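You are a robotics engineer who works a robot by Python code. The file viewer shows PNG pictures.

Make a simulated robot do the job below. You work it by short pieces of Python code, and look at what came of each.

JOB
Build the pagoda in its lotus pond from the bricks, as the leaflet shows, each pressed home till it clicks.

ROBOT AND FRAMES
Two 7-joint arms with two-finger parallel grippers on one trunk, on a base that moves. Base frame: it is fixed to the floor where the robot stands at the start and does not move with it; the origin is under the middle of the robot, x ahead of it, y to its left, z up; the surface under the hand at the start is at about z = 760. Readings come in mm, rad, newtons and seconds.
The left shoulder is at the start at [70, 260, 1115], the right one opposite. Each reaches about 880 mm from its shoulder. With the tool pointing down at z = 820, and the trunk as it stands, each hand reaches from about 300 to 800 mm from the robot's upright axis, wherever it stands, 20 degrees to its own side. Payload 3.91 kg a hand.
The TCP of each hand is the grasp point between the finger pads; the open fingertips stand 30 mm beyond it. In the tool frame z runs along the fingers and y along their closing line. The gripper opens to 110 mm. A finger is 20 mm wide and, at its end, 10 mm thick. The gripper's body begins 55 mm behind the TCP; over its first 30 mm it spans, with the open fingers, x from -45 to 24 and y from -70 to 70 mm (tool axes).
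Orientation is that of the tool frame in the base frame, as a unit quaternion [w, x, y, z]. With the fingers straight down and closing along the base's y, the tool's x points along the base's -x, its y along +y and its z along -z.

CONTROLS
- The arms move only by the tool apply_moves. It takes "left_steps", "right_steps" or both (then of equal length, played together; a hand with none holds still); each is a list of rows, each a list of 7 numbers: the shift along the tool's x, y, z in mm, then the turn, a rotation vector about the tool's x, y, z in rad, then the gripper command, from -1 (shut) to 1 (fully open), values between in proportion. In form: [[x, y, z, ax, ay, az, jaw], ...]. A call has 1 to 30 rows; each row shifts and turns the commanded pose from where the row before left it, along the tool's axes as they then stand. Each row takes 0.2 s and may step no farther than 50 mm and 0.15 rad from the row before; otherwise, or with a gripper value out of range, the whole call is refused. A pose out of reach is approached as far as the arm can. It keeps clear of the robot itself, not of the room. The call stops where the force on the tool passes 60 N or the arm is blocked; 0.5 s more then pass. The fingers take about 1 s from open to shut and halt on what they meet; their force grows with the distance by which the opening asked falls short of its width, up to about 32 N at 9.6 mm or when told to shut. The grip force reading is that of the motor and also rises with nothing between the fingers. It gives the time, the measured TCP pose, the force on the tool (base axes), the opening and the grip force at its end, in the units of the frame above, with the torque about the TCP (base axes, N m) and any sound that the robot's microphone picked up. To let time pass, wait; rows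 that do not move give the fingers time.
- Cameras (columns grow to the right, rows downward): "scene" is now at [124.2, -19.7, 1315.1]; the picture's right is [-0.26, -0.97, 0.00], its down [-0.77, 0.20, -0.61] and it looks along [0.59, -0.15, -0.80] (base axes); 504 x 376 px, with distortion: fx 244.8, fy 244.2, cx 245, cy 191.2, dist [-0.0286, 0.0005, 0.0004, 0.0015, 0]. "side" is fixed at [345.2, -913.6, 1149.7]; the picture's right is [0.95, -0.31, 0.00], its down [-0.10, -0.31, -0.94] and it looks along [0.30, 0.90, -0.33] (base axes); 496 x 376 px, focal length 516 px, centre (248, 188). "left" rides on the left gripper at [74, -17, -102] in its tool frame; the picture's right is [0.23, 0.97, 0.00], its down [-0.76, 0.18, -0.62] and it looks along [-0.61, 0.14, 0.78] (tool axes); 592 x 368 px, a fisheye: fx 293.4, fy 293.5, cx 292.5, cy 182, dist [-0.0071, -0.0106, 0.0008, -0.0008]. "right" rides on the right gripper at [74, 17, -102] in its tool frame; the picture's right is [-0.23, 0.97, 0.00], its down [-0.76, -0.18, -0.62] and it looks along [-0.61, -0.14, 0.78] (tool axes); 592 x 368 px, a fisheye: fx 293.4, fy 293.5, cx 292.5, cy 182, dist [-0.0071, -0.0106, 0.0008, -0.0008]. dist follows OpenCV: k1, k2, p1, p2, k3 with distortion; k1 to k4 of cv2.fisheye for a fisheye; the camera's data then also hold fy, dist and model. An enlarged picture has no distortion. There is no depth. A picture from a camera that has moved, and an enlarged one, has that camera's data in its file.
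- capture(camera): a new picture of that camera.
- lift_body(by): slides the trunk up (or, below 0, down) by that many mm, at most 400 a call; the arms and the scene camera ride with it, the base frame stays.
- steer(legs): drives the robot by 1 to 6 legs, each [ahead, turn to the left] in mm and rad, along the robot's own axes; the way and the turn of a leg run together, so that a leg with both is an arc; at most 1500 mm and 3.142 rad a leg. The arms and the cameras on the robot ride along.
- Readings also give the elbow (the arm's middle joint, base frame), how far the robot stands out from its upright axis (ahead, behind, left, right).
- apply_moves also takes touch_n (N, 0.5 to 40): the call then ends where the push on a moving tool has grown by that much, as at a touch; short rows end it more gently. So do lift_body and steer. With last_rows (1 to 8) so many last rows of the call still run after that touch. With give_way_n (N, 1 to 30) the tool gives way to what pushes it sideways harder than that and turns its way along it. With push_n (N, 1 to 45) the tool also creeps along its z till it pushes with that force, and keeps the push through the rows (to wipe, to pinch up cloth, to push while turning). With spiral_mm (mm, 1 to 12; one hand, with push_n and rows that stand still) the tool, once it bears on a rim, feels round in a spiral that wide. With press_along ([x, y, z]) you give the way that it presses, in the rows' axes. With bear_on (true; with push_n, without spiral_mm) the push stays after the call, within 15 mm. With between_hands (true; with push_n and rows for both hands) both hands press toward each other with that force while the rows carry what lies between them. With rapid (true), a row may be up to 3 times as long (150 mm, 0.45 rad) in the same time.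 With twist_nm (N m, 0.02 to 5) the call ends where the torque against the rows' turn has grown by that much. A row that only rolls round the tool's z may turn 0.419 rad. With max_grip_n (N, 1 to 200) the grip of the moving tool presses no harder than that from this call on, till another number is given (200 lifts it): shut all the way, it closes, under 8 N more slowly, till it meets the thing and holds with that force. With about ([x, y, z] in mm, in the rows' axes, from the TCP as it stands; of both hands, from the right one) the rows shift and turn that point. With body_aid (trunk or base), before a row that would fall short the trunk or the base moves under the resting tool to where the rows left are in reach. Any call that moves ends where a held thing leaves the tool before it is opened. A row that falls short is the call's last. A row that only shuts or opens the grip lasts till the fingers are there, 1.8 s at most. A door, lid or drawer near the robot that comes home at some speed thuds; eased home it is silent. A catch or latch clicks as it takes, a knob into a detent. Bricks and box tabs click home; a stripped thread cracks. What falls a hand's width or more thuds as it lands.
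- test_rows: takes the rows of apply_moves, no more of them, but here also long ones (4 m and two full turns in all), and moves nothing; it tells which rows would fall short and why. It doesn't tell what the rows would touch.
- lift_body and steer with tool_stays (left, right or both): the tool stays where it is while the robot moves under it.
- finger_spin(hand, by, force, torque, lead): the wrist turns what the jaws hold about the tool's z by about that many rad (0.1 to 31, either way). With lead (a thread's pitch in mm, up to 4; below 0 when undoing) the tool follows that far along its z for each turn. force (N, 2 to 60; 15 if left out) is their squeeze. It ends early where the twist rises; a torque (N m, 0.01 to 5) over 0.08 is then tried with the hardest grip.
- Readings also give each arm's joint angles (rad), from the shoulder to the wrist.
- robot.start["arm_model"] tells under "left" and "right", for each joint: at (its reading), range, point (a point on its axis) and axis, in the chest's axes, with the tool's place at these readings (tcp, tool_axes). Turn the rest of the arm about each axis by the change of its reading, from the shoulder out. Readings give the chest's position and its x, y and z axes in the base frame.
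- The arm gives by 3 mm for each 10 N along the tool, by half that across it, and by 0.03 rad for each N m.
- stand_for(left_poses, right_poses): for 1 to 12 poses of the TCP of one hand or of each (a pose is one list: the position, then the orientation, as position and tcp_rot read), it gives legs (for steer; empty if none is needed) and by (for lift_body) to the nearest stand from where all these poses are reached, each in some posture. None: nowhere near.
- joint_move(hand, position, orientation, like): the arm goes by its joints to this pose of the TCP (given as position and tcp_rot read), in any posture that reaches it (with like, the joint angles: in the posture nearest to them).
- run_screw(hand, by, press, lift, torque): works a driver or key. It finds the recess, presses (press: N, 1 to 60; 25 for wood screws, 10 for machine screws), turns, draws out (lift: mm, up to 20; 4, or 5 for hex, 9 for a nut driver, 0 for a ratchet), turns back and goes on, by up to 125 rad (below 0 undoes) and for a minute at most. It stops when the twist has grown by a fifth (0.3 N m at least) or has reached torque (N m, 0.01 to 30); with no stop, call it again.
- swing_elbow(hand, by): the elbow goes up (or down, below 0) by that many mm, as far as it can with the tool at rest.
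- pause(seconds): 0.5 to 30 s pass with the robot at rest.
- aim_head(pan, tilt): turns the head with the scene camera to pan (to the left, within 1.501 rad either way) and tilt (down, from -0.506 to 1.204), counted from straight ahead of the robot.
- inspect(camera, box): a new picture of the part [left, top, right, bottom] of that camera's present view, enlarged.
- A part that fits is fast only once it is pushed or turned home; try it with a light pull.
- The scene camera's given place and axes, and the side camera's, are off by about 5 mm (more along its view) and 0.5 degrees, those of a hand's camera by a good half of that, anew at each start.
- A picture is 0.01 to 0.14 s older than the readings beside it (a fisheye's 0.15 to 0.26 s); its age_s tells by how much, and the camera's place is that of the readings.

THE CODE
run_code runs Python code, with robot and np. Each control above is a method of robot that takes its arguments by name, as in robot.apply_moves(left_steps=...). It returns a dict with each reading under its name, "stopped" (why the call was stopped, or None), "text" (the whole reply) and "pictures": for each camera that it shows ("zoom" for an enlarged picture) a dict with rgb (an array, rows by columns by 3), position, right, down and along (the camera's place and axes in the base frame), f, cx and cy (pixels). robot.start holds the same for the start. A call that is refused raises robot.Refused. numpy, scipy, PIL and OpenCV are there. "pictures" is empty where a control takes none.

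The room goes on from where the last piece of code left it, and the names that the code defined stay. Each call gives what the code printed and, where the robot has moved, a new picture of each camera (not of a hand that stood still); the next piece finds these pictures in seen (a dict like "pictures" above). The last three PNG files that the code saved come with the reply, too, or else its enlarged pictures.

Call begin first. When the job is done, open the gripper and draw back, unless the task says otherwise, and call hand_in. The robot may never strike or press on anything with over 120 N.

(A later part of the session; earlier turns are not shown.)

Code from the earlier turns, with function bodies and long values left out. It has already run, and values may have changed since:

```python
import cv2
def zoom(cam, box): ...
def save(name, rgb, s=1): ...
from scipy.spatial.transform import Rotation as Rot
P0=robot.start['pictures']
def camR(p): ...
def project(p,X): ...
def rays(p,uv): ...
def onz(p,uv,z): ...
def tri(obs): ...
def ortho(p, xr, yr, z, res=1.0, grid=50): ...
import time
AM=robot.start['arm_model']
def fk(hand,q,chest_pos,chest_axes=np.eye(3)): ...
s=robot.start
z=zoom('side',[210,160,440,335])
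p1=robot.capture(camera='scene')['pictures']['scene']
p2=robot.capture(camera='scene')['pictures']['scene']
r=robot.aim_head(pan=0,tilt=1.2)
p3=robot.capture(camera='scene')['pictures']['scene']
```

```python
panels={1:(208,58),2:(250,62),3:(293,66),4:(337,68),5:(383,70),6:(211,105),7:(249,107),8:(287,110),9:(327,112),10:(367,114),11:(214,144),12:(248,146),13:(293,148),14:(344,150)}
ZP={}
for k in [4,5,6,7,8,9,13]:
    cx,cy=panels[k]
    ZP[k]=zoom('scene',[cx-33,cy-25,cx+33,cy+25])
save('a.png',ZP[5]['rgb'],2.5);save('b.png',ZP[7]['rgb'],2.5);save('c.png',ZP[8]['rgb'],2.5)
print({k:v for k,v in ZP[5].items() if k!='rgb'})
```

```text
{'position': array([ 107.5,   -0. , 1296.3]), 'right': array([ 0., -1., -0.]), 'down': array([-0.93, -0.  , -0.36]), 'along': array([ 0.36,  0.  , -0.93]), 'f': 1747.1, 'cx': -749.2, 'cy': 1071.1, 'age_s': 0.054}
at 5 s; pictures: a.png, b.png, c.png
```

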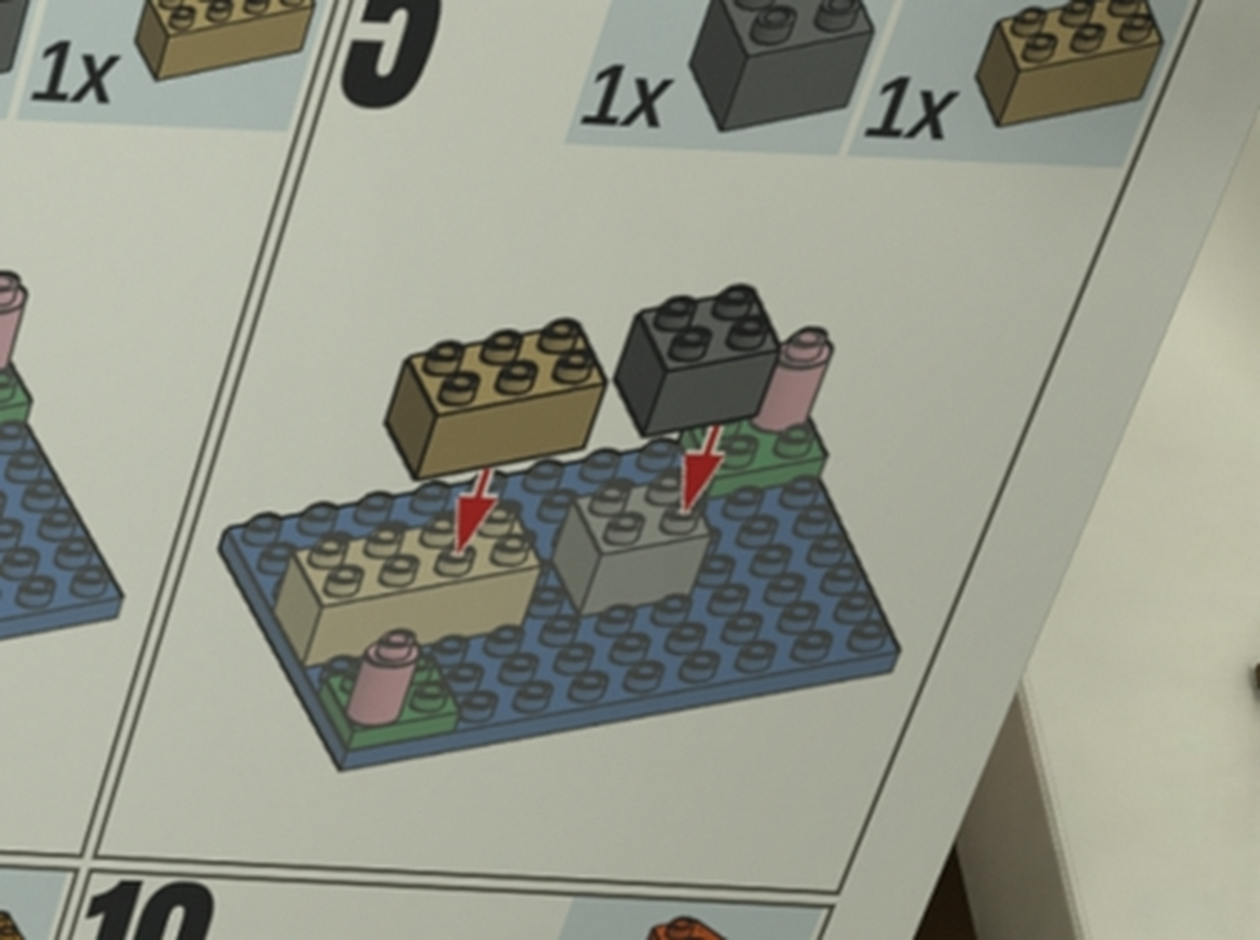

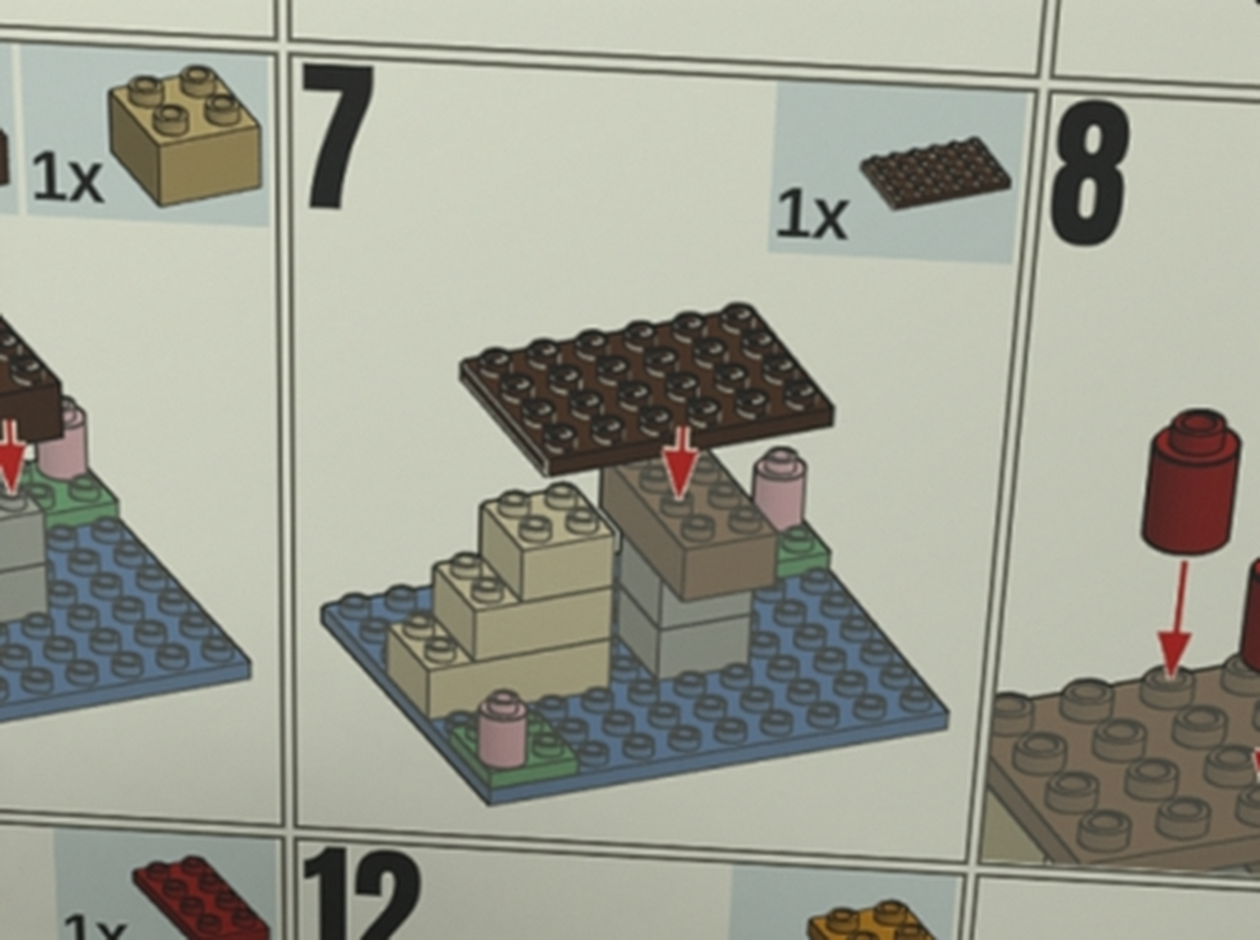

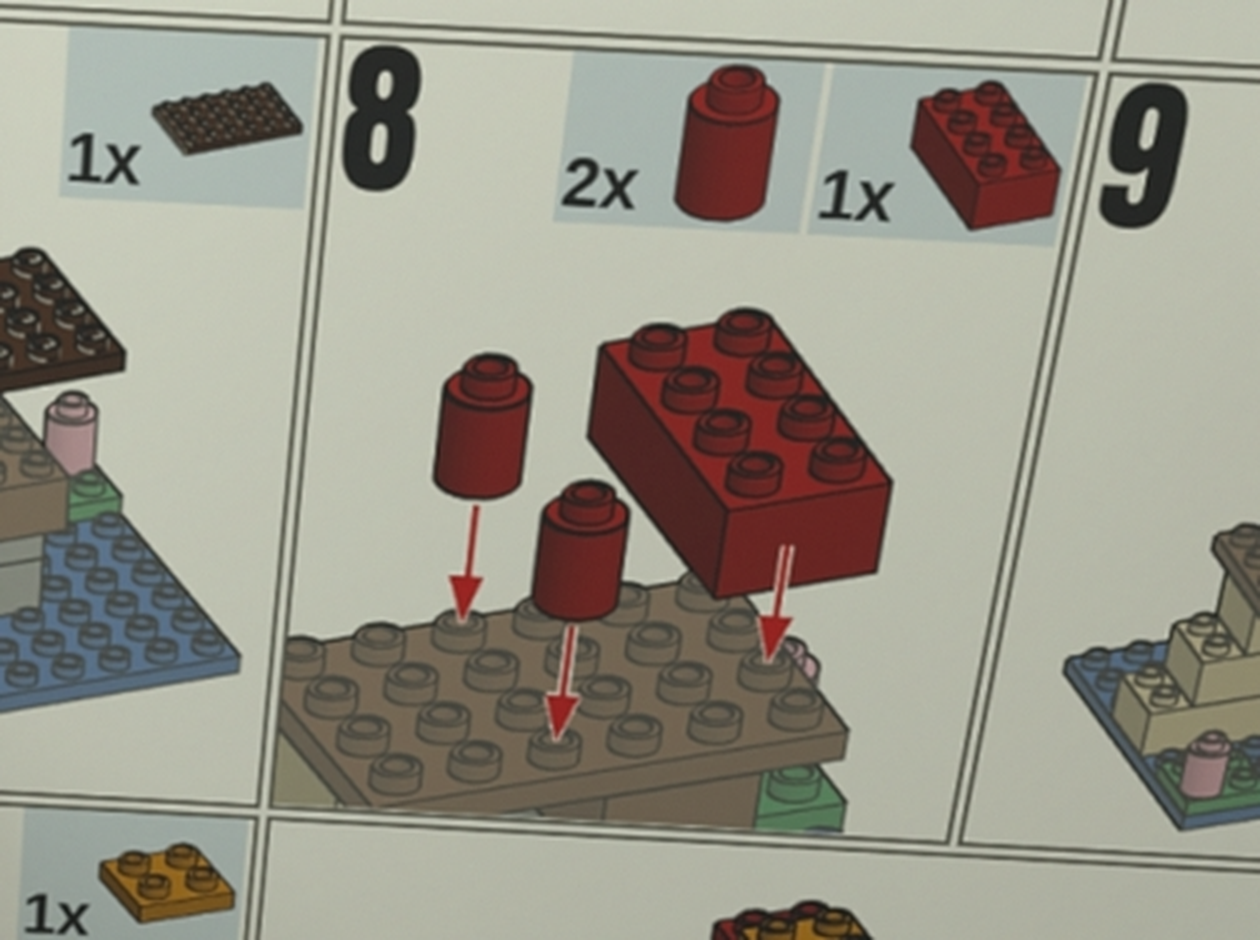

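```python
# name, u0,v0,nu,nv, level (plates above baseplate top), height (plates)
MODEL=[('green1',0,0,2,2,0,1),('green2',8,6,2,2,0,1),('pink1',0,0,1,1,1,3),('pink2',9,7,1,1,1,3),
('tan24',0,3,4,2,0,3),('grey1',5,3,2,2,0,3),('tan23',1,3,3,2,3,3),('grey2',5,3,2,2,3,3),('tan22',2,3,2,2,6,3),('brown24',5,2,2,4,6,3),
('brown46',2,2,6,4,9,1),('red1',4,2,1,1,10,3),('red2',4,5,1,1,10,3),('red24',6,2,2,4,10,3),('yel1',4,1,4,3,13,1),('yel2',4,4,4,3,13,1),
('slope1',4,2,2,4,14,3),('slope2',6,2,2,4,14,3),('redpl',5,2,2,4,17,1),('yel22',5,3,2,2,18,1)]
def dlt(X,uv):
    A=[]
    for (x,y,z),(u,v) in zip(X,uv):
        A.append([x,y,z,1,0,0,0,0,-u*x,-u*y,-u*z,u]);A.append([0,0,0,0,x,y,z,1,-v*x,-v*y,-v*z,v])
    A=np.array(A,float); p=np.linalg.lstsq(A[:,:11],A[:,11],rcond=None)[0]; return np.append(p,1).reshape(3,4)
def overlay(rgb,Pm,parts,s=2.5):
    im=cv2.resize(rgb,None,fx=s,fy=s,interpolation=cv2.INTER_CUBIC)
    def pr(X):
        h=Pm@np.append(X,1); return tuple(np.round(h[:2]/h[2]).astype(int).tolist())
    for n,u,v,a,b,l,h in parts:
        z0=l*.4;z1=(l+h)*.4
        for e in [((u,v,z0),(u+a,v,z0)),((u,v,z1),(u+a,v,z1)),((u,v,z0),(u,v,z1)),((u+a,v,z0),(u+a,v,z1)),((u,v,z1),(u,v+b,z1)),((u,v,z0),(u,v+b,z0)),((u,v+b,z0),(u,v+b,z1))]:
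            cv2.line(im,pr(e[0]),pr(e[1]),(255,0,255),1)
    return im
X=[(0,0,0),(10,0,0),(0,8,0),(0,0,-.4),(2,3,3.6),(4,3,3.6),(2,5,3.6),(10,6,.4),(0,3,1.2)]
uv=[(489,790),(948,712),(322,608),(489,805),(524,548),(613,532),(482,503),(829,551),(428,670)]
P7=dlt(X,uv)
save('a.png',overlay(ZP[7]['rgb'],P7,MODEL[:10]))
save('b.png',ZP[9]['rgb'],2.5);save('c.png',ZP[13]['rgb'],2.5)
```

```text
at 5 s; pictures: a.png, b.png, c.png
```

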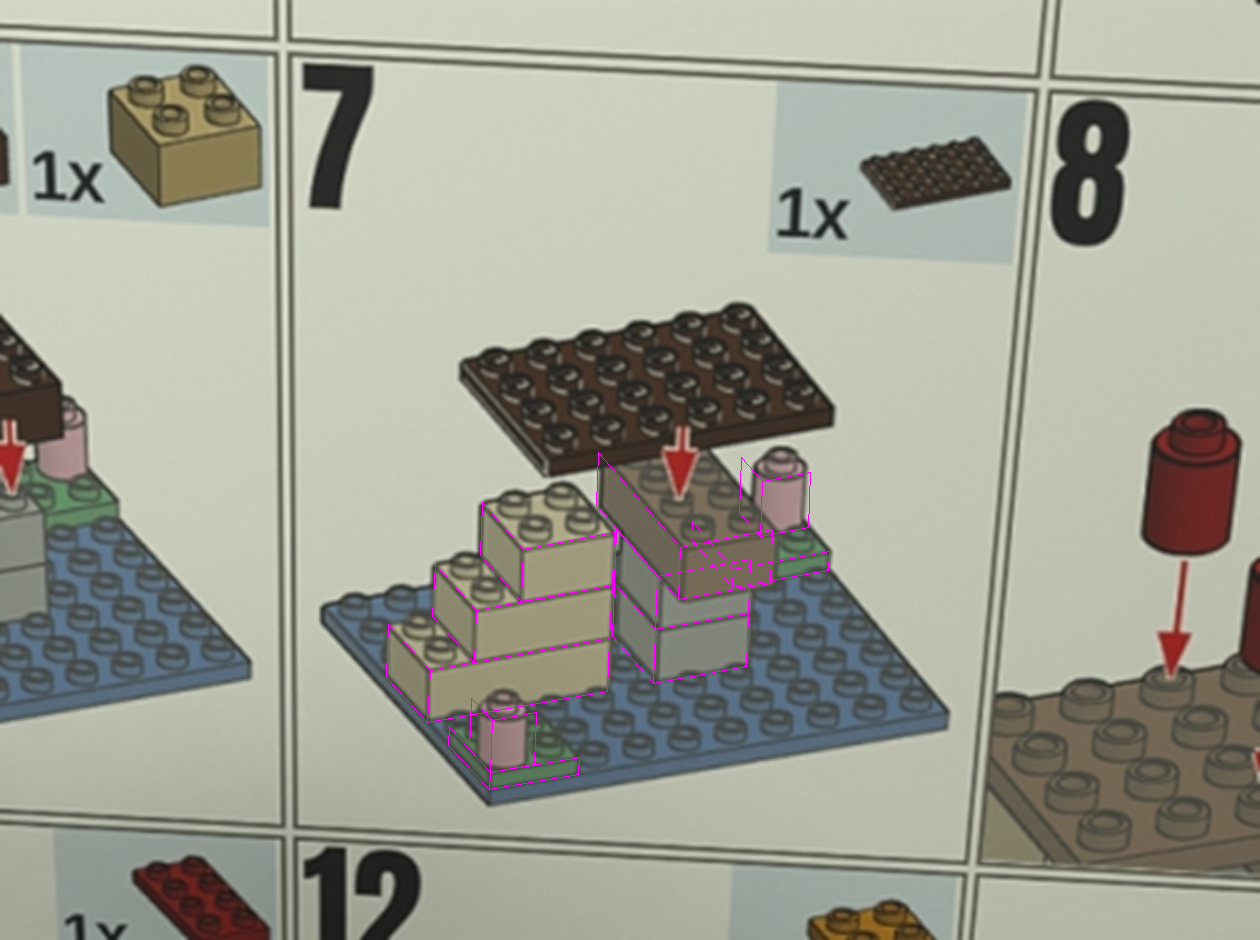

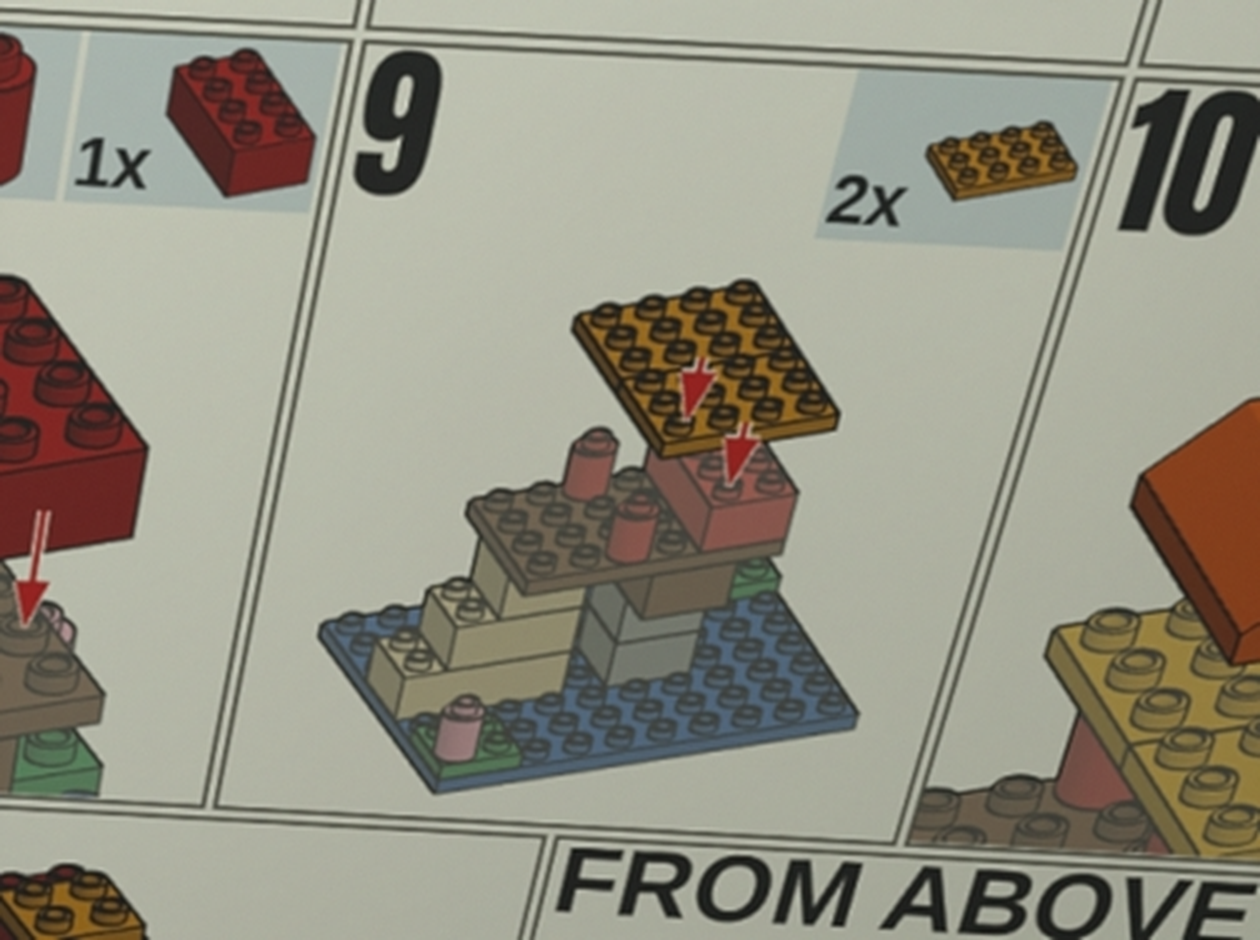

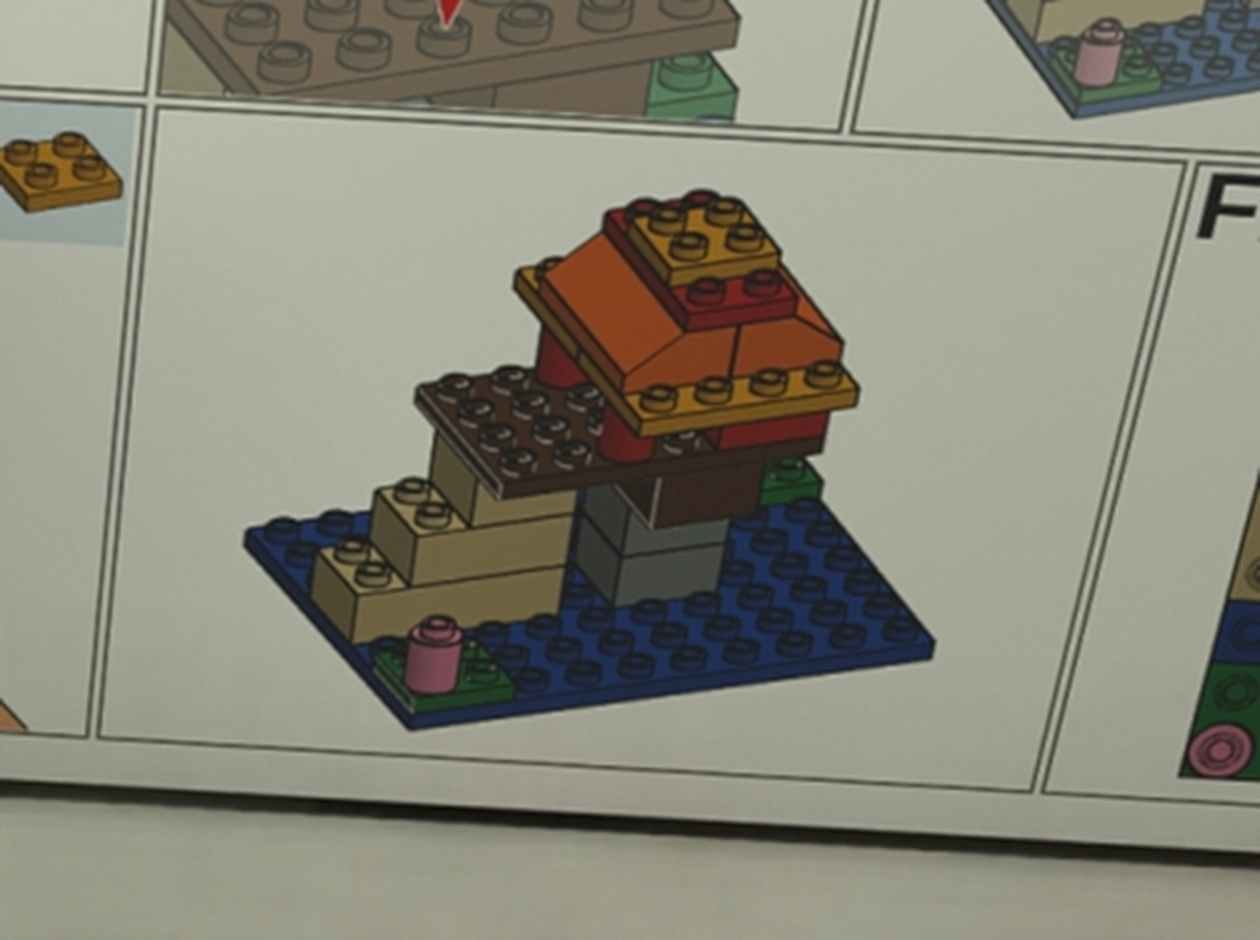

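```python
robot.aim_head(pan=-0.1,tilt=0.75)
p4=robot.capture(camera='scene')['pictures']['scene']; save('a.png',p4['rgb'],2.5)
zs=zoom('side',[120,40,320,190]); save('b.png',zs['rgb'],2.5)
zr=zoom('right',[200,0,592,245]); save('c.png',zr['rgb'],2)
```

```text
at 6 s; pictures: scene, side, a.png, b.png, c.png
```

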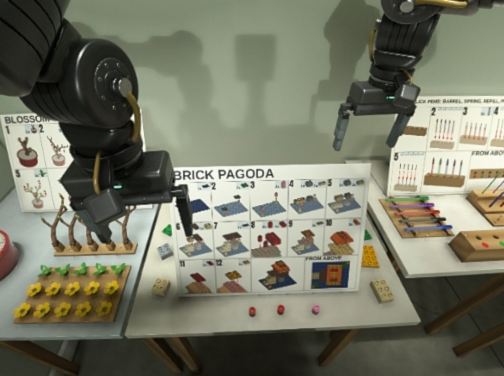

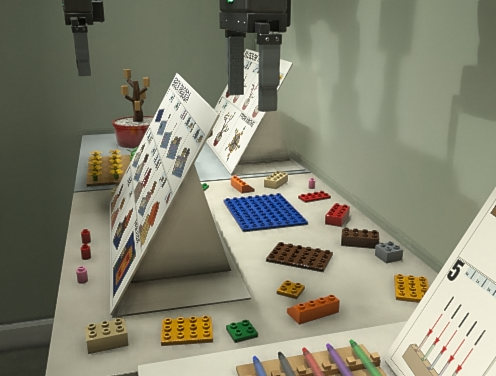

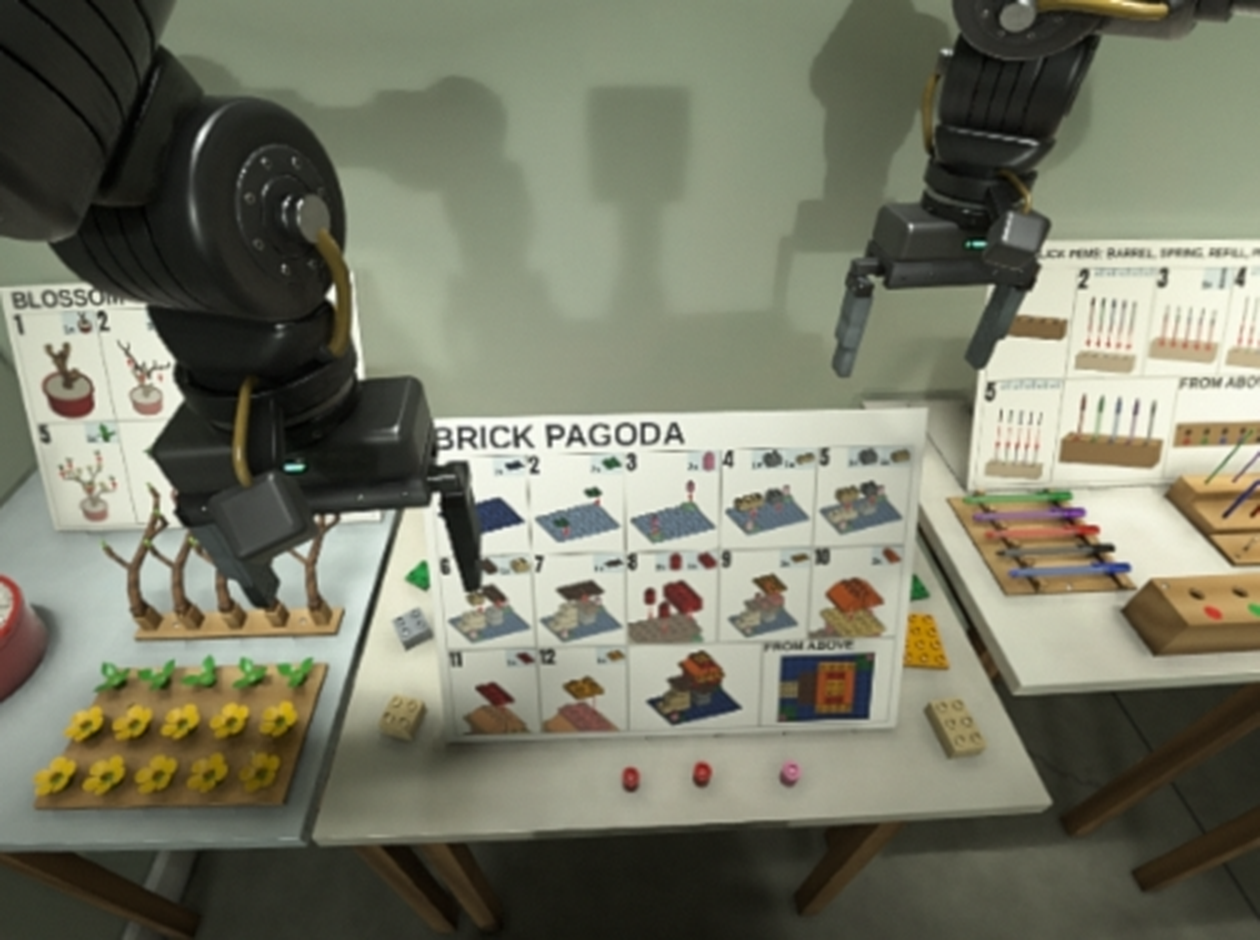

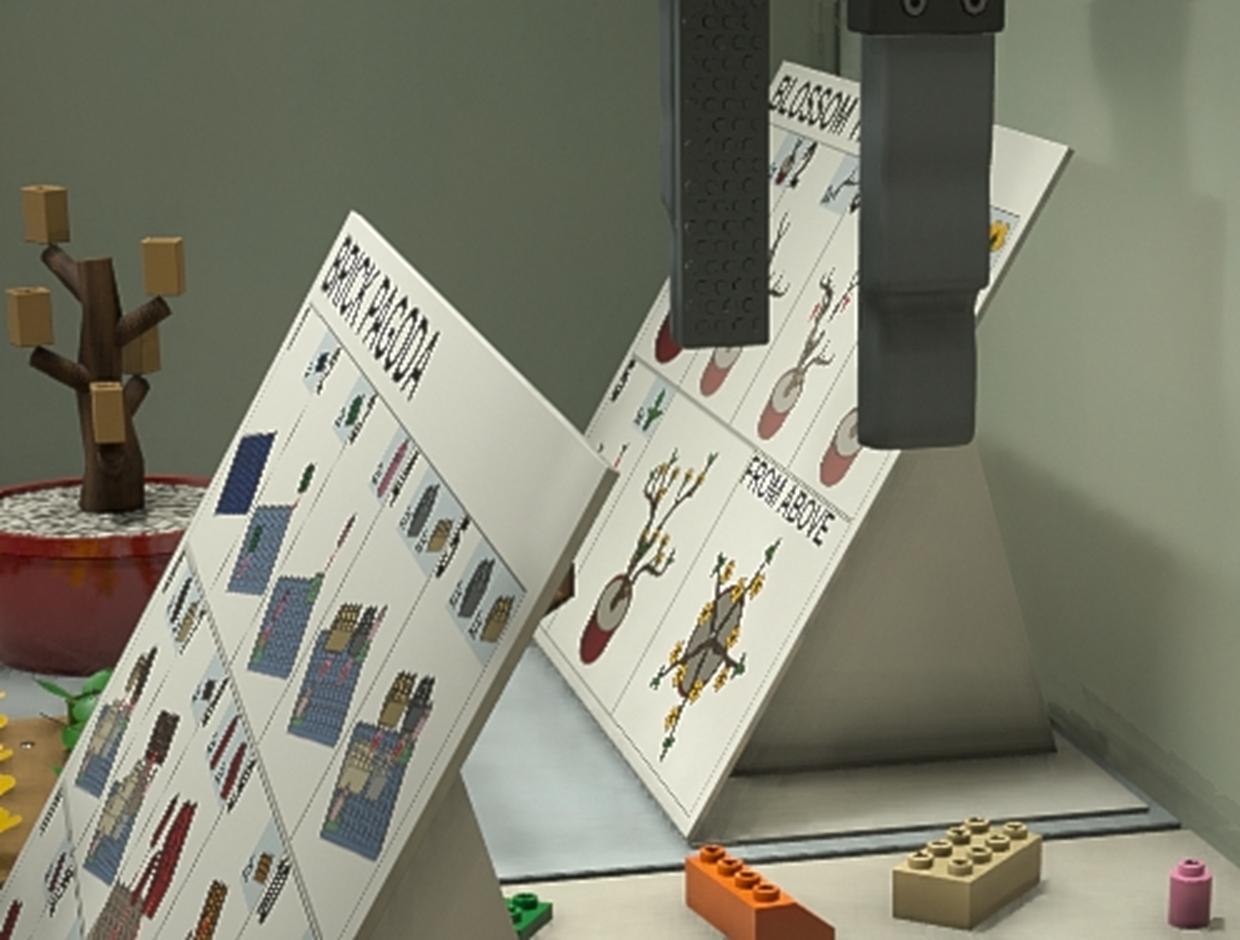

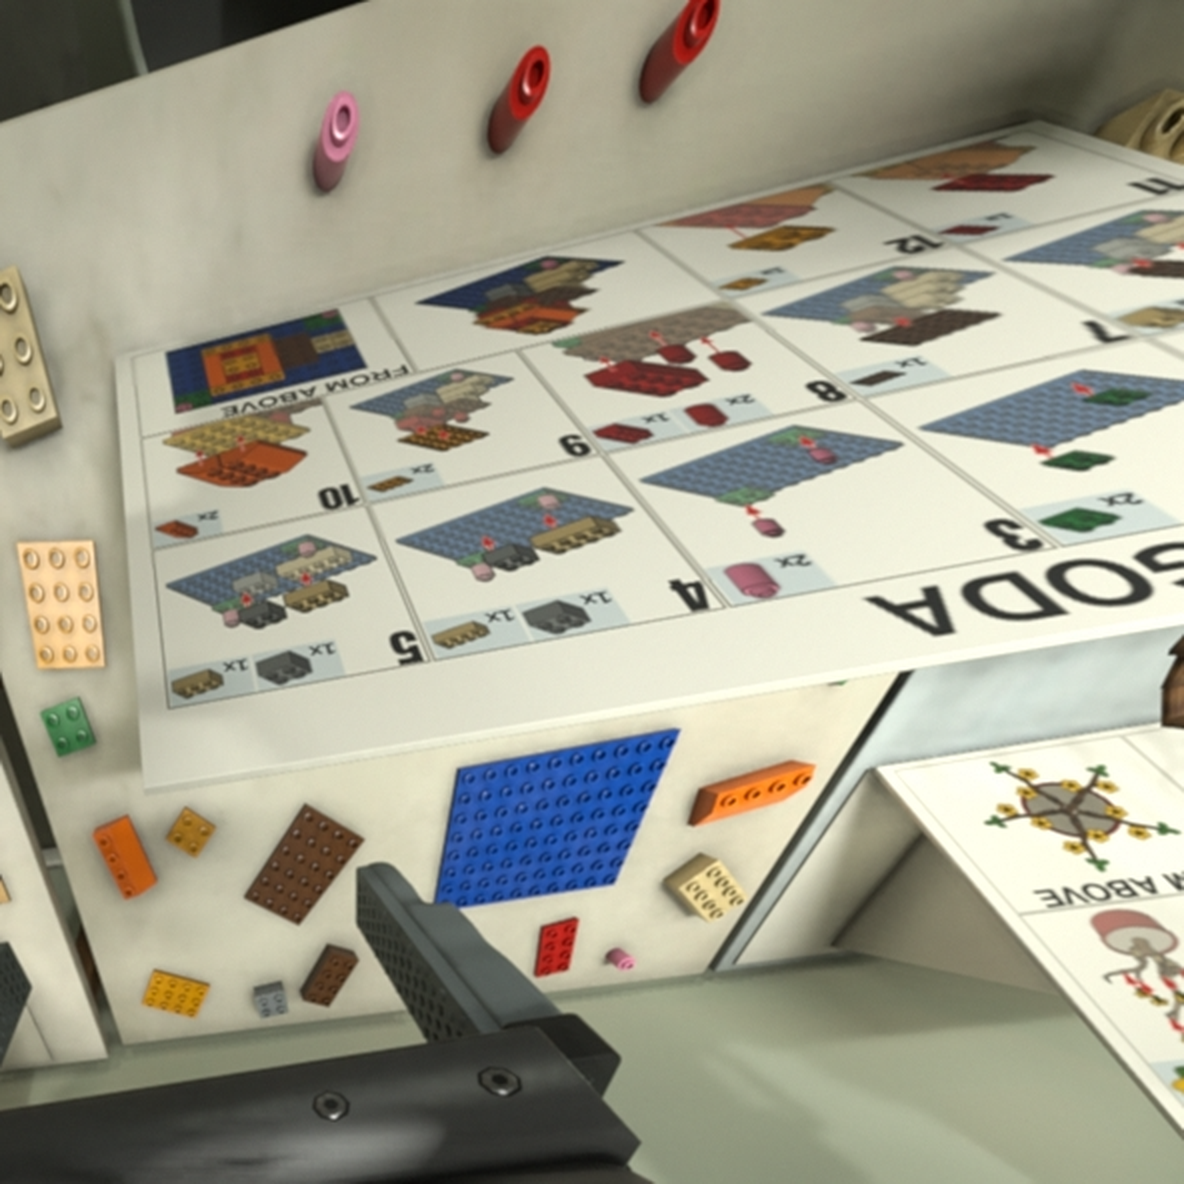

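```python
def s_(uv,s): return ((uv[0]+0.5)/s-0.5,(uv[1]+0.5)/s-0.5)
print('TR',tri([(p4,s_((928,408),2.5)),(zs,s_((610,468),2.5)),(zr,s_((144,780),2))]))
print('TL',tri([(p3,s_((362,22),2)),(zs,s_((352,211),2.5))]))
print('BR',tri([(p4,s_((897,728),2.5)),(zr,s_((115,358),2)),(P0['side'],(110.5,314))]))
print('BL',tri([(p4,s_((447,742),2.5)),(zr,s_((1037,120),2))]))
print('blossom TR',tri([(p4,s_((355,272),2.5)),(zs,s_((1070,148),2.5))]))
print('blossom BR',tri([(zr,s_((872,770),2)),(zs,s_((688,835),2.5))]))
print('legs',onz(p4,[s_(u,2.5) for u in [(450,930),(490,930),(808,912),(1070,835),(1145,890),(195,935)]],0))
print('table',onz(p4,[s_(u,2.5) for u in [(315,838),(1052,806)]],760), onz(zr,[s_(u,2) for u in [(122,1043),(712,970)]],760))
print('pens',onz(p4,[s_(u,2.5) for u in [(968,487),(1015,692)]],780))
print('branches', onz(p4,[s_(u,2.5) for u in [(340,630),(137,636)]],765))
```

```text
TR (array([ 510.39, -303.41, 1028.11]), [array([-0.7,  1.7]), array([ 4. , -6.5]), array([-2.4, -0.5])])
TL (array([ 536.67,  109.13, 1029.29]), [array([0.1, 1.2]), array([ 1. , -1.8])])
BR (array([ 361.95, -295.64,  767.74]), [array([-0.9,  1.2]), array([-3.6, -3.5]), array([ 3.3, -1.5])])
BL (array([394.76, 121.91, 764.64]), [array([-0.2, -0.2]), array([-0.6, -0.5])])
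blossom TR (array([ 829.12,  220.4 , 1028.44]), [array([0. , 0.3]), array([ 0.4, -0.8])])
blossom BR (array([677.66, 210.97, 776.64]), [array([ 1.5, -2.7]), array([ 3.7, -1. ])])
legs [[  397.02   261.15     0.  ]
 [  390.71   189.45     0.  ]
 [  361.59  -386.77     0.  ]
 [  428.43  -947.69     0.  ]
 [  321.38 -1031.53     0.  ]
 [  425.71   721.16     0.  ]]
table [[ 322.65  226.74  760.  ]
 [ 284.53 -409.15  760.  ]] [[ 838.99 -438.36  760.  ]
 [ 878.76  196.92  760.  ]]
pens [[ 659.16 -525.06  780.  ]
 [ 381.16 -422.2   780.  ]]
branches [[527.47 248.12 765.  ]
 [539.16 467.78 765.  ]]
at 6 s; pictures: none, as the robot has not moved
```

```python
from scipy.optimize import least_squares, minimize
def Rdown(yaw):
    # yaw=0: tool x -> -x base, y -> +y ; turned about base z by yaw (rad)
    return Rot.from_rotvec([0,0,yaw]).as_matrix()@np.diag([-1.,1,-1])
_AMc={h:(np.array(AM[h]['point']),np.array(AM[h]['axis'])/np.linalg.norm(AM[h]['axis'],axis=1)[:,None],np.array(AM[h]['at']),np.array(AM[h]['tcp']),np.array(AM[h]['tool_axes']).T,np.array(AM[h]['range'])) for h in AM}
def fkj(hand,q,cp,C=np.eye(3)):
    Pp,Ax,at,tcp,TA,_=_AMc[hand]; R=np.array(C,float); t=np.array(cp,float); pts=np.zeros((8,3)); ax=np.zeros((7,3))
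    for i in range(7):
        pts[i]=R@Pp[i]+t; ax[i]=R@Ax[i]
        Ri=cv2.Rodrigues(Ax[i]*(q[i]-at[i]))[0]; R=R@Ri; t=pts[i]-R@Pp[i]
    pts[7]=R@tcp+t
    return pts,ax,R@TA
def jac(pts,ax): return np.vstack([np.cross(ax,pts[7]-pts[:7]).T/300,ax.T])
def ik(hand,p,Rt,cp,q0,C=np.eye(3),it=60):
    q=np.array(q0,float); rg=_AMc[hand][5]
    for _ in range(it):
        pts,ax,R=fkj(hand,q,cp,C); e=np.r_[(p-pts[7])/300,cv2.Rodrigues(Rt@R.T)[0].ravel()]
        if np.linalg.norm(e)<1e-4: return q,True
        J=jac(pts,ax); dq=J.T@np.linalg.solve(J@J.T+1e-4*np.eye(6),e)
        fr=~(((q<=rg[:,0]+0.011)&(dq<0))|((q>=rg[:,1]-0.011)&(dq>0)))
        if not fr.all():
            J=J*fr; dq=J.T@np.linalg.solve(J@J.T+1e-4*np.eye(6),e)
        dq*=min(1,0.4/max(np.abs(dq).max(),1e-9)); q=np.clip(q+dq,rg[:,0]+0.01,rg[:,1]-0.01)
    return q,False
from scipy.spatial import cKDTree
def rect(a,b,c,n=4):
    a,b,c=map(lambda v:np.array(v,float),(a,b,c)); 
    s=np.linspace(0,1,int(np.linalg.norm(b-a)/n)+2); t=np.linspace(0,1,int(np.linalg.norm(c-a)/n)+2)
    return (a+s[:,None,None]*(b-a)+t[None,:,None]*(c-a)).reshape(-1,3)
OBS={'leaf':np.vstack([rect((537,112,1030),(511,-304,1030),(392,121,763)),rect((542,112,1027),(516,-304,1027),(397,121,760))]),
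 'stand':rect((497,40,945),(479,-235,945),(560,36,762)),
 'wall':rect((900,500,700),(833,-600,700),(900,500,1500),8),
 'blossom':rect((829,212,1030),(850,620,1030),(680,212,770)),
 'bstand':rect((790,290,945),(860,290,765),(690,290,765)),
 'pens':rect((805,-530,1045),(780,-940,1045),(659,-522,780)),
 'branches':rect((527,250,765),(539,470,765),(527,250,910))}
TREES={k:cKDTree(v) for k,v in OBS.items()}
def gripper_pts(hand,opening=110):
    L=[]
    def box(x,y,z,n=10):
        g=np.meshgrid(*[np.linspace(a,b,max(2,int((b-a)/n)+2)) for a,b in (x,y,z)]); L.append(np.stack([k.ravel() for k in g],1))
    box((-45,24),(-70,70),(-85,-55)); box((-45,35),(-65,65),(-125,-85))
    sy=-17 if hand=='left' else 17
    box((30,105),(sy-28,sy+28),(-140,-85))
    for sg in (-1,1): box((-10,10),tuple(sorted((sg*opening/2,sg*(opening/2+14)))),(-55,30))
    return np.vstack(L)
GP={h:gripper_pts(h) for h in AM}
def arm_spheres(pts):
    S=[]
    def seg(a,b,r,n=12):
        for t in np.linspace(0,1,n): S.append(np.r_[a+t*(b-a),r])
    seg(pts[1],pts[3],50); S.append(np.r_[pts[3],72]); seg(pts[3],pts[4],42); S.append(np.r_[pts[4],60]); S.append(np.r_[pts[5],56]); seg(pts[5],pts[6],42,4)
    return np.array(S)
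def clear(hand,q,cp,C=np.eye(3),which=None):
    pts,ax,R=fkj(hand,q,cp,C); S=arm_spheres(pts); G=GP[hand]@R.T+pts[7]; out={}
    for k,t in TREES.items():
        if which and k not in which: continue
        out[k]=(round(float((t.query(S[:,:3])[0]-S[:,3]).min())),round(float(t.query(G[::3])[0].min())))
    return out
def armclear(hand,q,cp,C=np.eye(3)):
    pts,ax,R=fkj(hand,q,cp,C); S=arm_spheres(pts)
    return float((TREES['leaf'].query(S[:,:3])[0]-S[:,3]).min())
rng=np.random.default_rng(0)
def explore(hand,p,yaw,cp,n=25):
    res=[]; rg=_AMc[hand][5]
    for i in range(n):
        q0=np.array(AM[hand]['at'])+rng.normal(0,0.6,7); q0[0]-=0.6; q0[6]=0
        q,ok=ik(hand,np.array(p,float),Rdown(yaw),cp,np.clip(q0,rg[:,0],rg[:,1]))
        if ok: res.append((armclear(hand,q,cp),q))
    res.sort(key=lambda a:-a[0]); return res
t0=time.time()
for bx in [0,60,120]:
  for cz in [1115,1200,1280,1360]:
    o=[]
    for hand,p in [('right',(632,45,796)),('right',(725,-85,796)),('left',(632,45,796)),('right',(825,85,800)),('left',(825,85,800)),('right',(335,-43,800))]:
        res=explore(hand,p,0,(bx,0,cz),12)
        o.append('none' if not res else f'{res[0][0]:.0f}/{res[-1][0]:.0f}')
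    print(bx,cz,o,round(time.time()-t0))
```

```text
0 1115 ['none', 'none', '9/-41', 'none', 'none', '81/41'] 3
0 1200 ['none', 'none', '14/2', 'none', 'none', '81/74'] 6
0 1280 ['none', 'none', 'none', 'none', 'none', '81/81'] 9
0 1360 ['none', 'none', 'none', 'none', 'none', '81/69'] 11
60 1115 ['20/-6', '5/-11', '27/22', 'none', 'none', '81/16'] 13
60 1200 ['28/9', '23/19', '36/25', 'none', 'none', '81/81'] 16
60 1280 ['17/15', '14/-4', 'none', 'none', 'none', 'none'] 18
60 1360 ['none', 'none', '26/19', 'none', 'none', '81/64'] 21
120 1115 ['16/1', '74/8', '43/16', 'none', 'none', '81/81'] 23
120 1200 ['35/-1', '72/4', '47/45', 'none', 'none', '12/-2'] 25
120 1280 ['45/5', '96/16', '47/-40', 'none', 'none', '68/30'] 28
120 1360 ['45/-38', '60/57', '47/-39', 'none', 'none', '81/44'] 30
at 6 s; pictures: none, as the robot has not moved
```

```python
ST=dict(robot.start); JAW={'left':1.0,'right':1.0}; LOG=[]
def upd(r):
    for k,v in r.items():
        if k not in ('pictures',): ST[k]=v
    ST['last']=r; LOG.append({k:v for k,v in r.items() if k!='pictures'})
    return r
def q2R(q): return Rot.from_quat([q[1],q[2],q[3],q[0]]).as_matrix()
def R2q(R): q=Rot.from_matrix(R).as_quat(); return [float(q[3]),float(q[0]),float(q[1]),float(q[2])]
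def pose(h): return np.array(ST[h+'_position'],float), q2R(ST[h+'_tcp_rot'])
def chest(): return np.array(ST['chest position'],float), np.array(ST['chest axes'],float).T
def Q(h): return np.array(ST[h+'_joint angles'],float)
def yawof(R): return np.degrees(np.arctan2(-R[1,0],-R[0,0]))
def status(h):
    p,R=pose(h); cp,C=chest(); c=clear(h,Q(h),cp,C)
    print(f"{h} t={ST['t']} p={p} yaw={yawof(R):.2f} zax={R[:,2].round(4).tolist()} open={ST[h+'_opening']} grip={ST[h+'_grasp_force']} F={ST[h+'_ft_force']} stop={ST['stopped']}\n   q={Q(h)} chest={cp} clr={ {k:v for k,v in c.items() if min(v)<80} }")
def mkrows(p0,R0,p1,R1,jaw,step=30,astep=0.12,n=None,rv=None):
    if rv is None: rv=Rot.from_matrix(R0.T@R1).as_rotvec()
    if n is None: n=max(1,int(np.ceil(np.linalg.norm(p1-p0)/step)),int(np.ceil(np.linalg.norm(rv)/astep)))
    rows=[];R=R0.copy(); dR=Rot.from_rotvec(rv/n).as_matrix()
    for i in range(n):
        rows.append([*map(float,R.T@(p1-p0)/n),*map(float,rv/n),float(jaw)]); R=R@dR
    return rows
def run(h,rows,**kw):
    r=upd(robot.apply_moves(**{h+'_steps':rows},**kw)); JAW[h]=rows[-1][6]
    return r
def extra(r):
    keys=set(robot.start.keys())
    return [l for l in r['text'].split('\n') if l.split(':')[0] not in keys]
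upd(robot.lift_body(by=140)); status('right'); status('left')
p,R=pose('right')
rows=mkrows(p,R,p+np.array([-60,0,0]),R,1,rv=np.array([0,0,-2.6]),astep=0.14)
r=run('right',rows); print(extra(r)); status('right')
```

```text
right t=8.5 p=[ 555.4 -303.9 1207.5] yaw=-0.00 zax=[-0.002, 0.0, -1.0] open=109.9 grip=0.0 F=[0.9, 0.7, -0.2] stop=None
   q=[ 2.28  0.52 -2.12  1.51 -1.46  0.61  2.43] chest=[   1.7   -0.4 1255.1] clr={}
left t=8.5 p=[ 370.8  113.7 1203.1] yaw=-0.00 zax=[0.0, -0.002, -1.0] open=110.0 grip=0.1 F=[-0.4, 0.5, -1.3] stop=None
   q=[ 2.15  0.35 -1.46  2.22 -1.46  0.62 -2.77] chest=[   1.7   -0.4 1255.1] clr={}
["right joints allow a turn about the tool's z of: [2.967, -3.142]"]
right t=12.7 p=[ 495.9 -304.  1208.3] yaw=149.04 zax=[0.0025, 0.0014, -1.0] open=109.9 grip=0.1 F=[0.3, 0.0, -0.5] stop=None
   q=[ 2.48  0.57 -2.3   1.85 -1.22  0.66  0.08] chest=[   1.2   -0.7 1255.3] clr={}
at 13 s; pictures: scene, right, left, side
```

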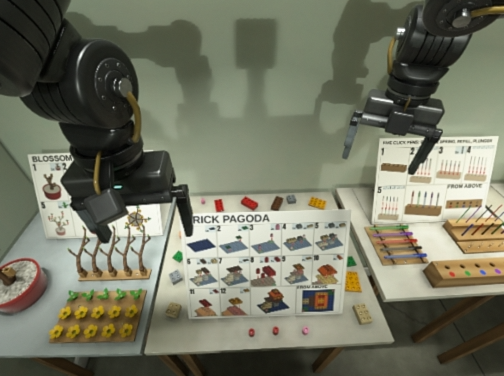

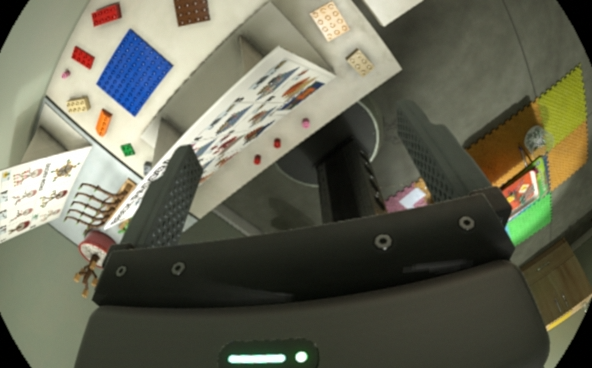

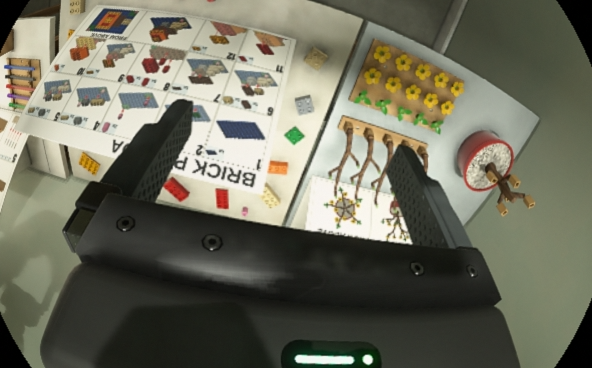

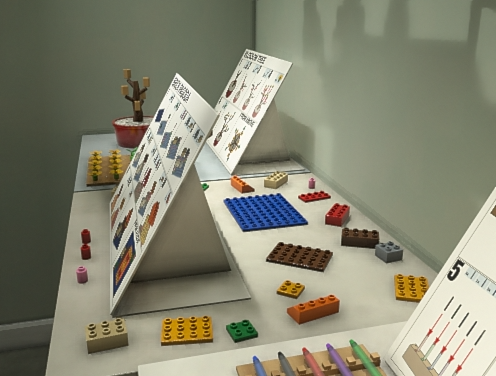

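```python
z=zoom('right',[240,70,420,230]); 
im=(255*(z['rgb']/255.)**0.55).astype(np.uint8); im=cv2.resize(im,None,fx=2,fy=2,interpolation=cv2.INTER_CUBIC)
def draw(im,p,X,s=1,col=(255,0,255),closed=False,th=1):
    uv=(project(p,X)+0.5)*s-0.5; cv2.polylines(im,[np.round(uv*16).astype(np.int32)],closed,col,th,cv2.LINE_AA,4)
a=np.linspace(0,2*np.pi,60)
for rad,zz,col in [(280,0,(255,0,0)),(280,200,(0,255,0)),(250,280,(0,0,255))]:
    draw(im,z,np.stack([rad*np.cos(a),rad*np.sin(a),0*a+zz],1),2,col)
draw(im,z,[(0,0,0),(0,0,760)],2,(255,255,0)); draw(im,z,[(100,-100,760),(100,100,760),(-100,100,760),(-100,-100,760)],2,(255,255,0),True)
save('a.png',im)
print(robot.stand_for(right_poses=[[632,45,796,0,0,1,0],[825,85,800,0,0,1,0],[335,-43,800,0,0,1,0]])['text'])
```

```text
legs: [[0.0, -0.464], [167.7, 0.0], [0.0, 1.511]]
by: 0.0
at 13 s; pictures: scene, side, a.png
```

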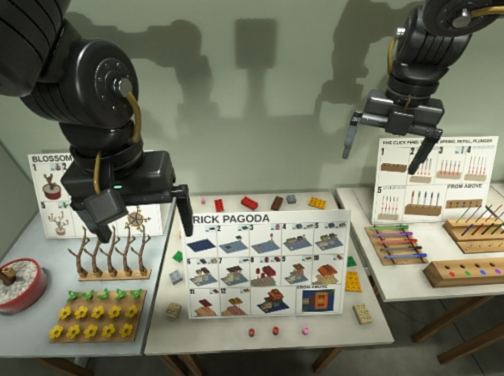

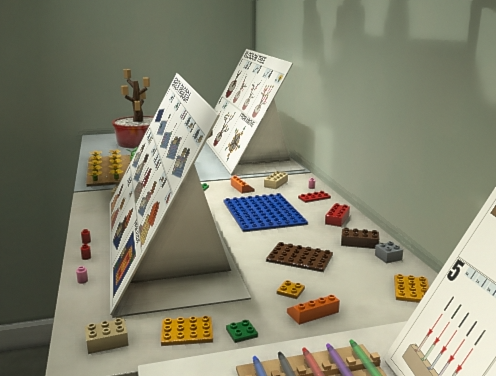

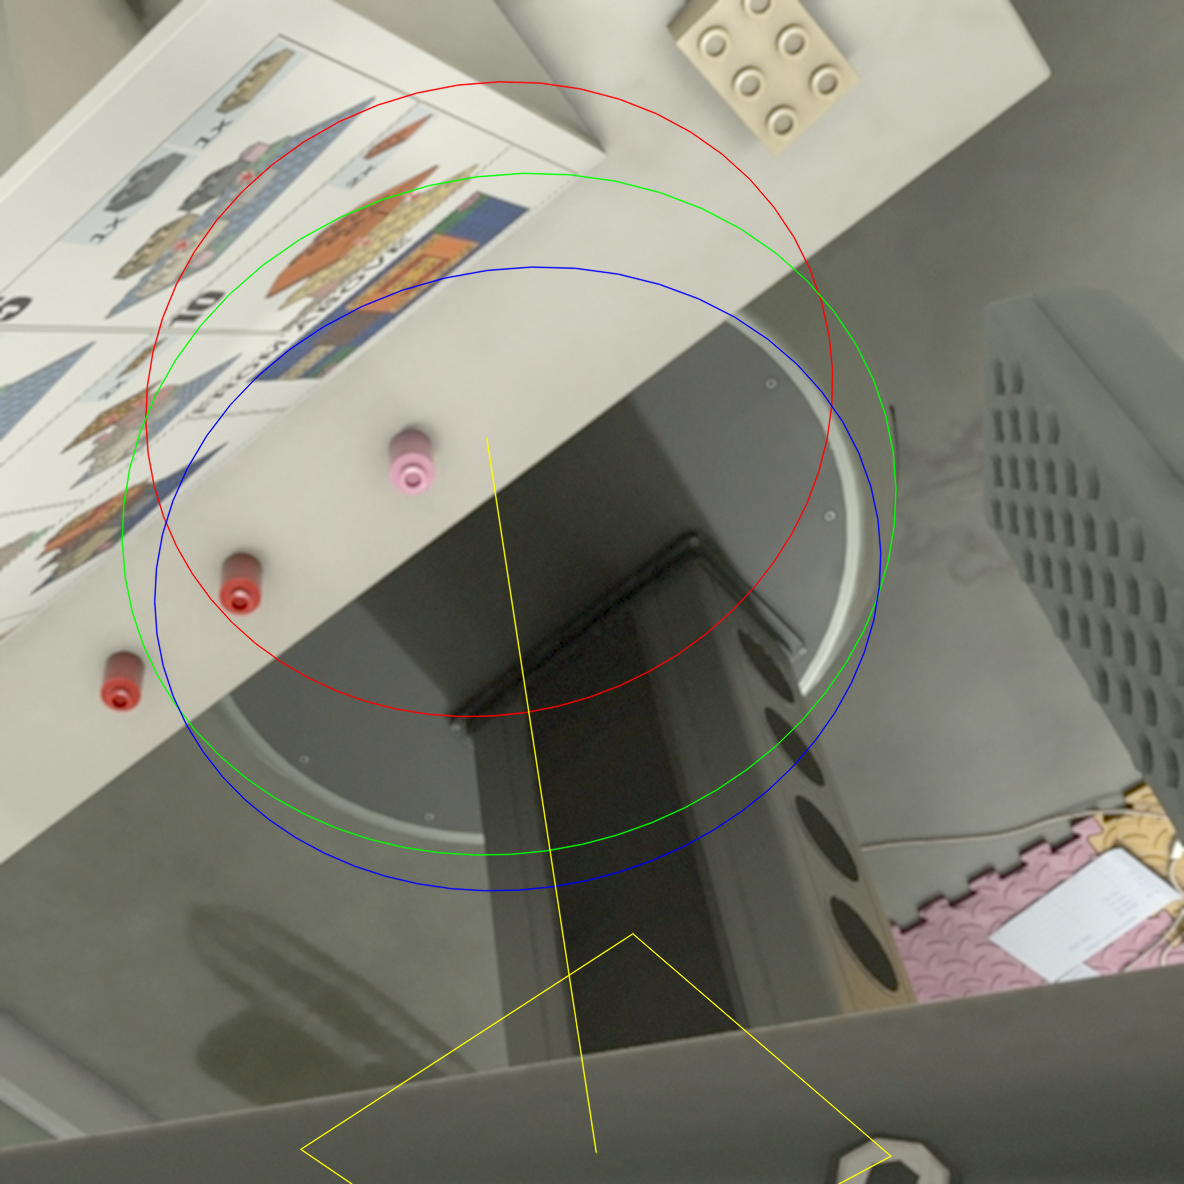

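```python
def Rz(a): return Rot.from_rotvec([0,0,a]).as_matrix()
def explore(hand,p,yaw,cp,C,n=14):
    res=[]; rg=_AMc[hand][5]
    for i in range(n):
        q0=np.array([1.4,0.5,-1.5,1.4,-0.8,0.5,0])+rng.normal(0,0.5,7)
        if hand=='left': q0[6]=0
        q,ok=ik(hand,np.array(p,float),Rdown(yaw),cp,np.clip(q0,rg[:,0],rg[:,1]),C,it=30)
        if ok:
            m=np.minimum(q-rg[:,0],rg[:,1]-q)[:6].min()
            res.append((armclear(hand,q,cp,C),m,q))
    res.sort(key=lambda a:-a[1]); return res
T=[(632,45,796),(725,-85,796),(680,-30,930),(825,85,800),(765,140,800),(510,172,800),(415,165,800),(335,-43,800),(325,-190,800),(350,-355,800),(518,-380,795),(778,-360,795)]
t0=time.time()
for hd in [0,25,45]:
  for cz in [1255,1350]:
    o=[]
    for p in T:
        res=explore('right',p,np.radians(150),(150,-30,cz),Rz(np.radians(hd)),10)
        o.append('none' if not res else f'{res[0][0]:.0f}({res[0][1]:.1f})[{min(r[0] for r in res):.0f},{max(r[0] for r in res):.0f}]')
    print(hd,cz,' '.join(o),round(time.time()-t0))
```

```text
0 1255 28(0.1)[8,47] 107(0.3)[29,111] 109(0.3)[109,109] none none none none 26(0.1)[-3,45] 23(0.1)[-3,28] 54(0.1)[54,56] 24(0.4)[24,24] 117(0.4)[88,141] 2
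0 1350 47(0.1)[44,47] 94(0.2)[71,103] 109(0.3)[109,109] none none none 37(0.0)[37,37] 21(0.2)[-9,80] 23(0.3)[22,42] 69(0.4)[69,69] 24(0.5)[24,24] 74(0.2)[62,103] 4
25 1255 47(0.4)[43,47] 140(0.5)[85,143] 109(0.4)[109,109] 76(0.3)[68,123] 88(0.3)[64,128] 3(0.3)[-57,3] 34(0.2)[10,37] 16(0.1)[-2,38] none 69(0.0)[69,69] 24(0.3)[24,24] 154(0.5)[116,162] 5
25 1350 47(0.5)[47,47] 143(0.6)[80,143] 109(0.4)[109,109] none none 3(0.3)[-3,3] 31(0.2)[6,37] -31(0.2)[-44,55] 82(0.3)[-24,82] 69(0.3)[69,69] 24(0.6)[24,24] 182(0.6)[117,201] 6
45 1255 47(0.4)[47,47] 143(0.4)[108,143] 109(0.3)[109,109] 150(0.5)[119,168] 148(0.5)[111,153] 3(0.4)[3,3] 37(0.4)[11,37] none none 69(0.1)[69,69] 24(0.3)[24,24] 174(0.9)[158,174] 8
45 1350 47(0.6)[47,47] 143(0.7)[86,143] 109(0.4)[109,109] 197(0.5)[120,205] 167(0.5)[136,167] 3(0.4)[3,3] 29(0.3)[3,37] -4(0.2)[-41,10] -39(0.3)[-39,82] 69(0.5)[69,69] 24(0.6)[24,24] 208(1.0)[203,208] 9
at 13 s; pictures: none, as the robot has not moved
```

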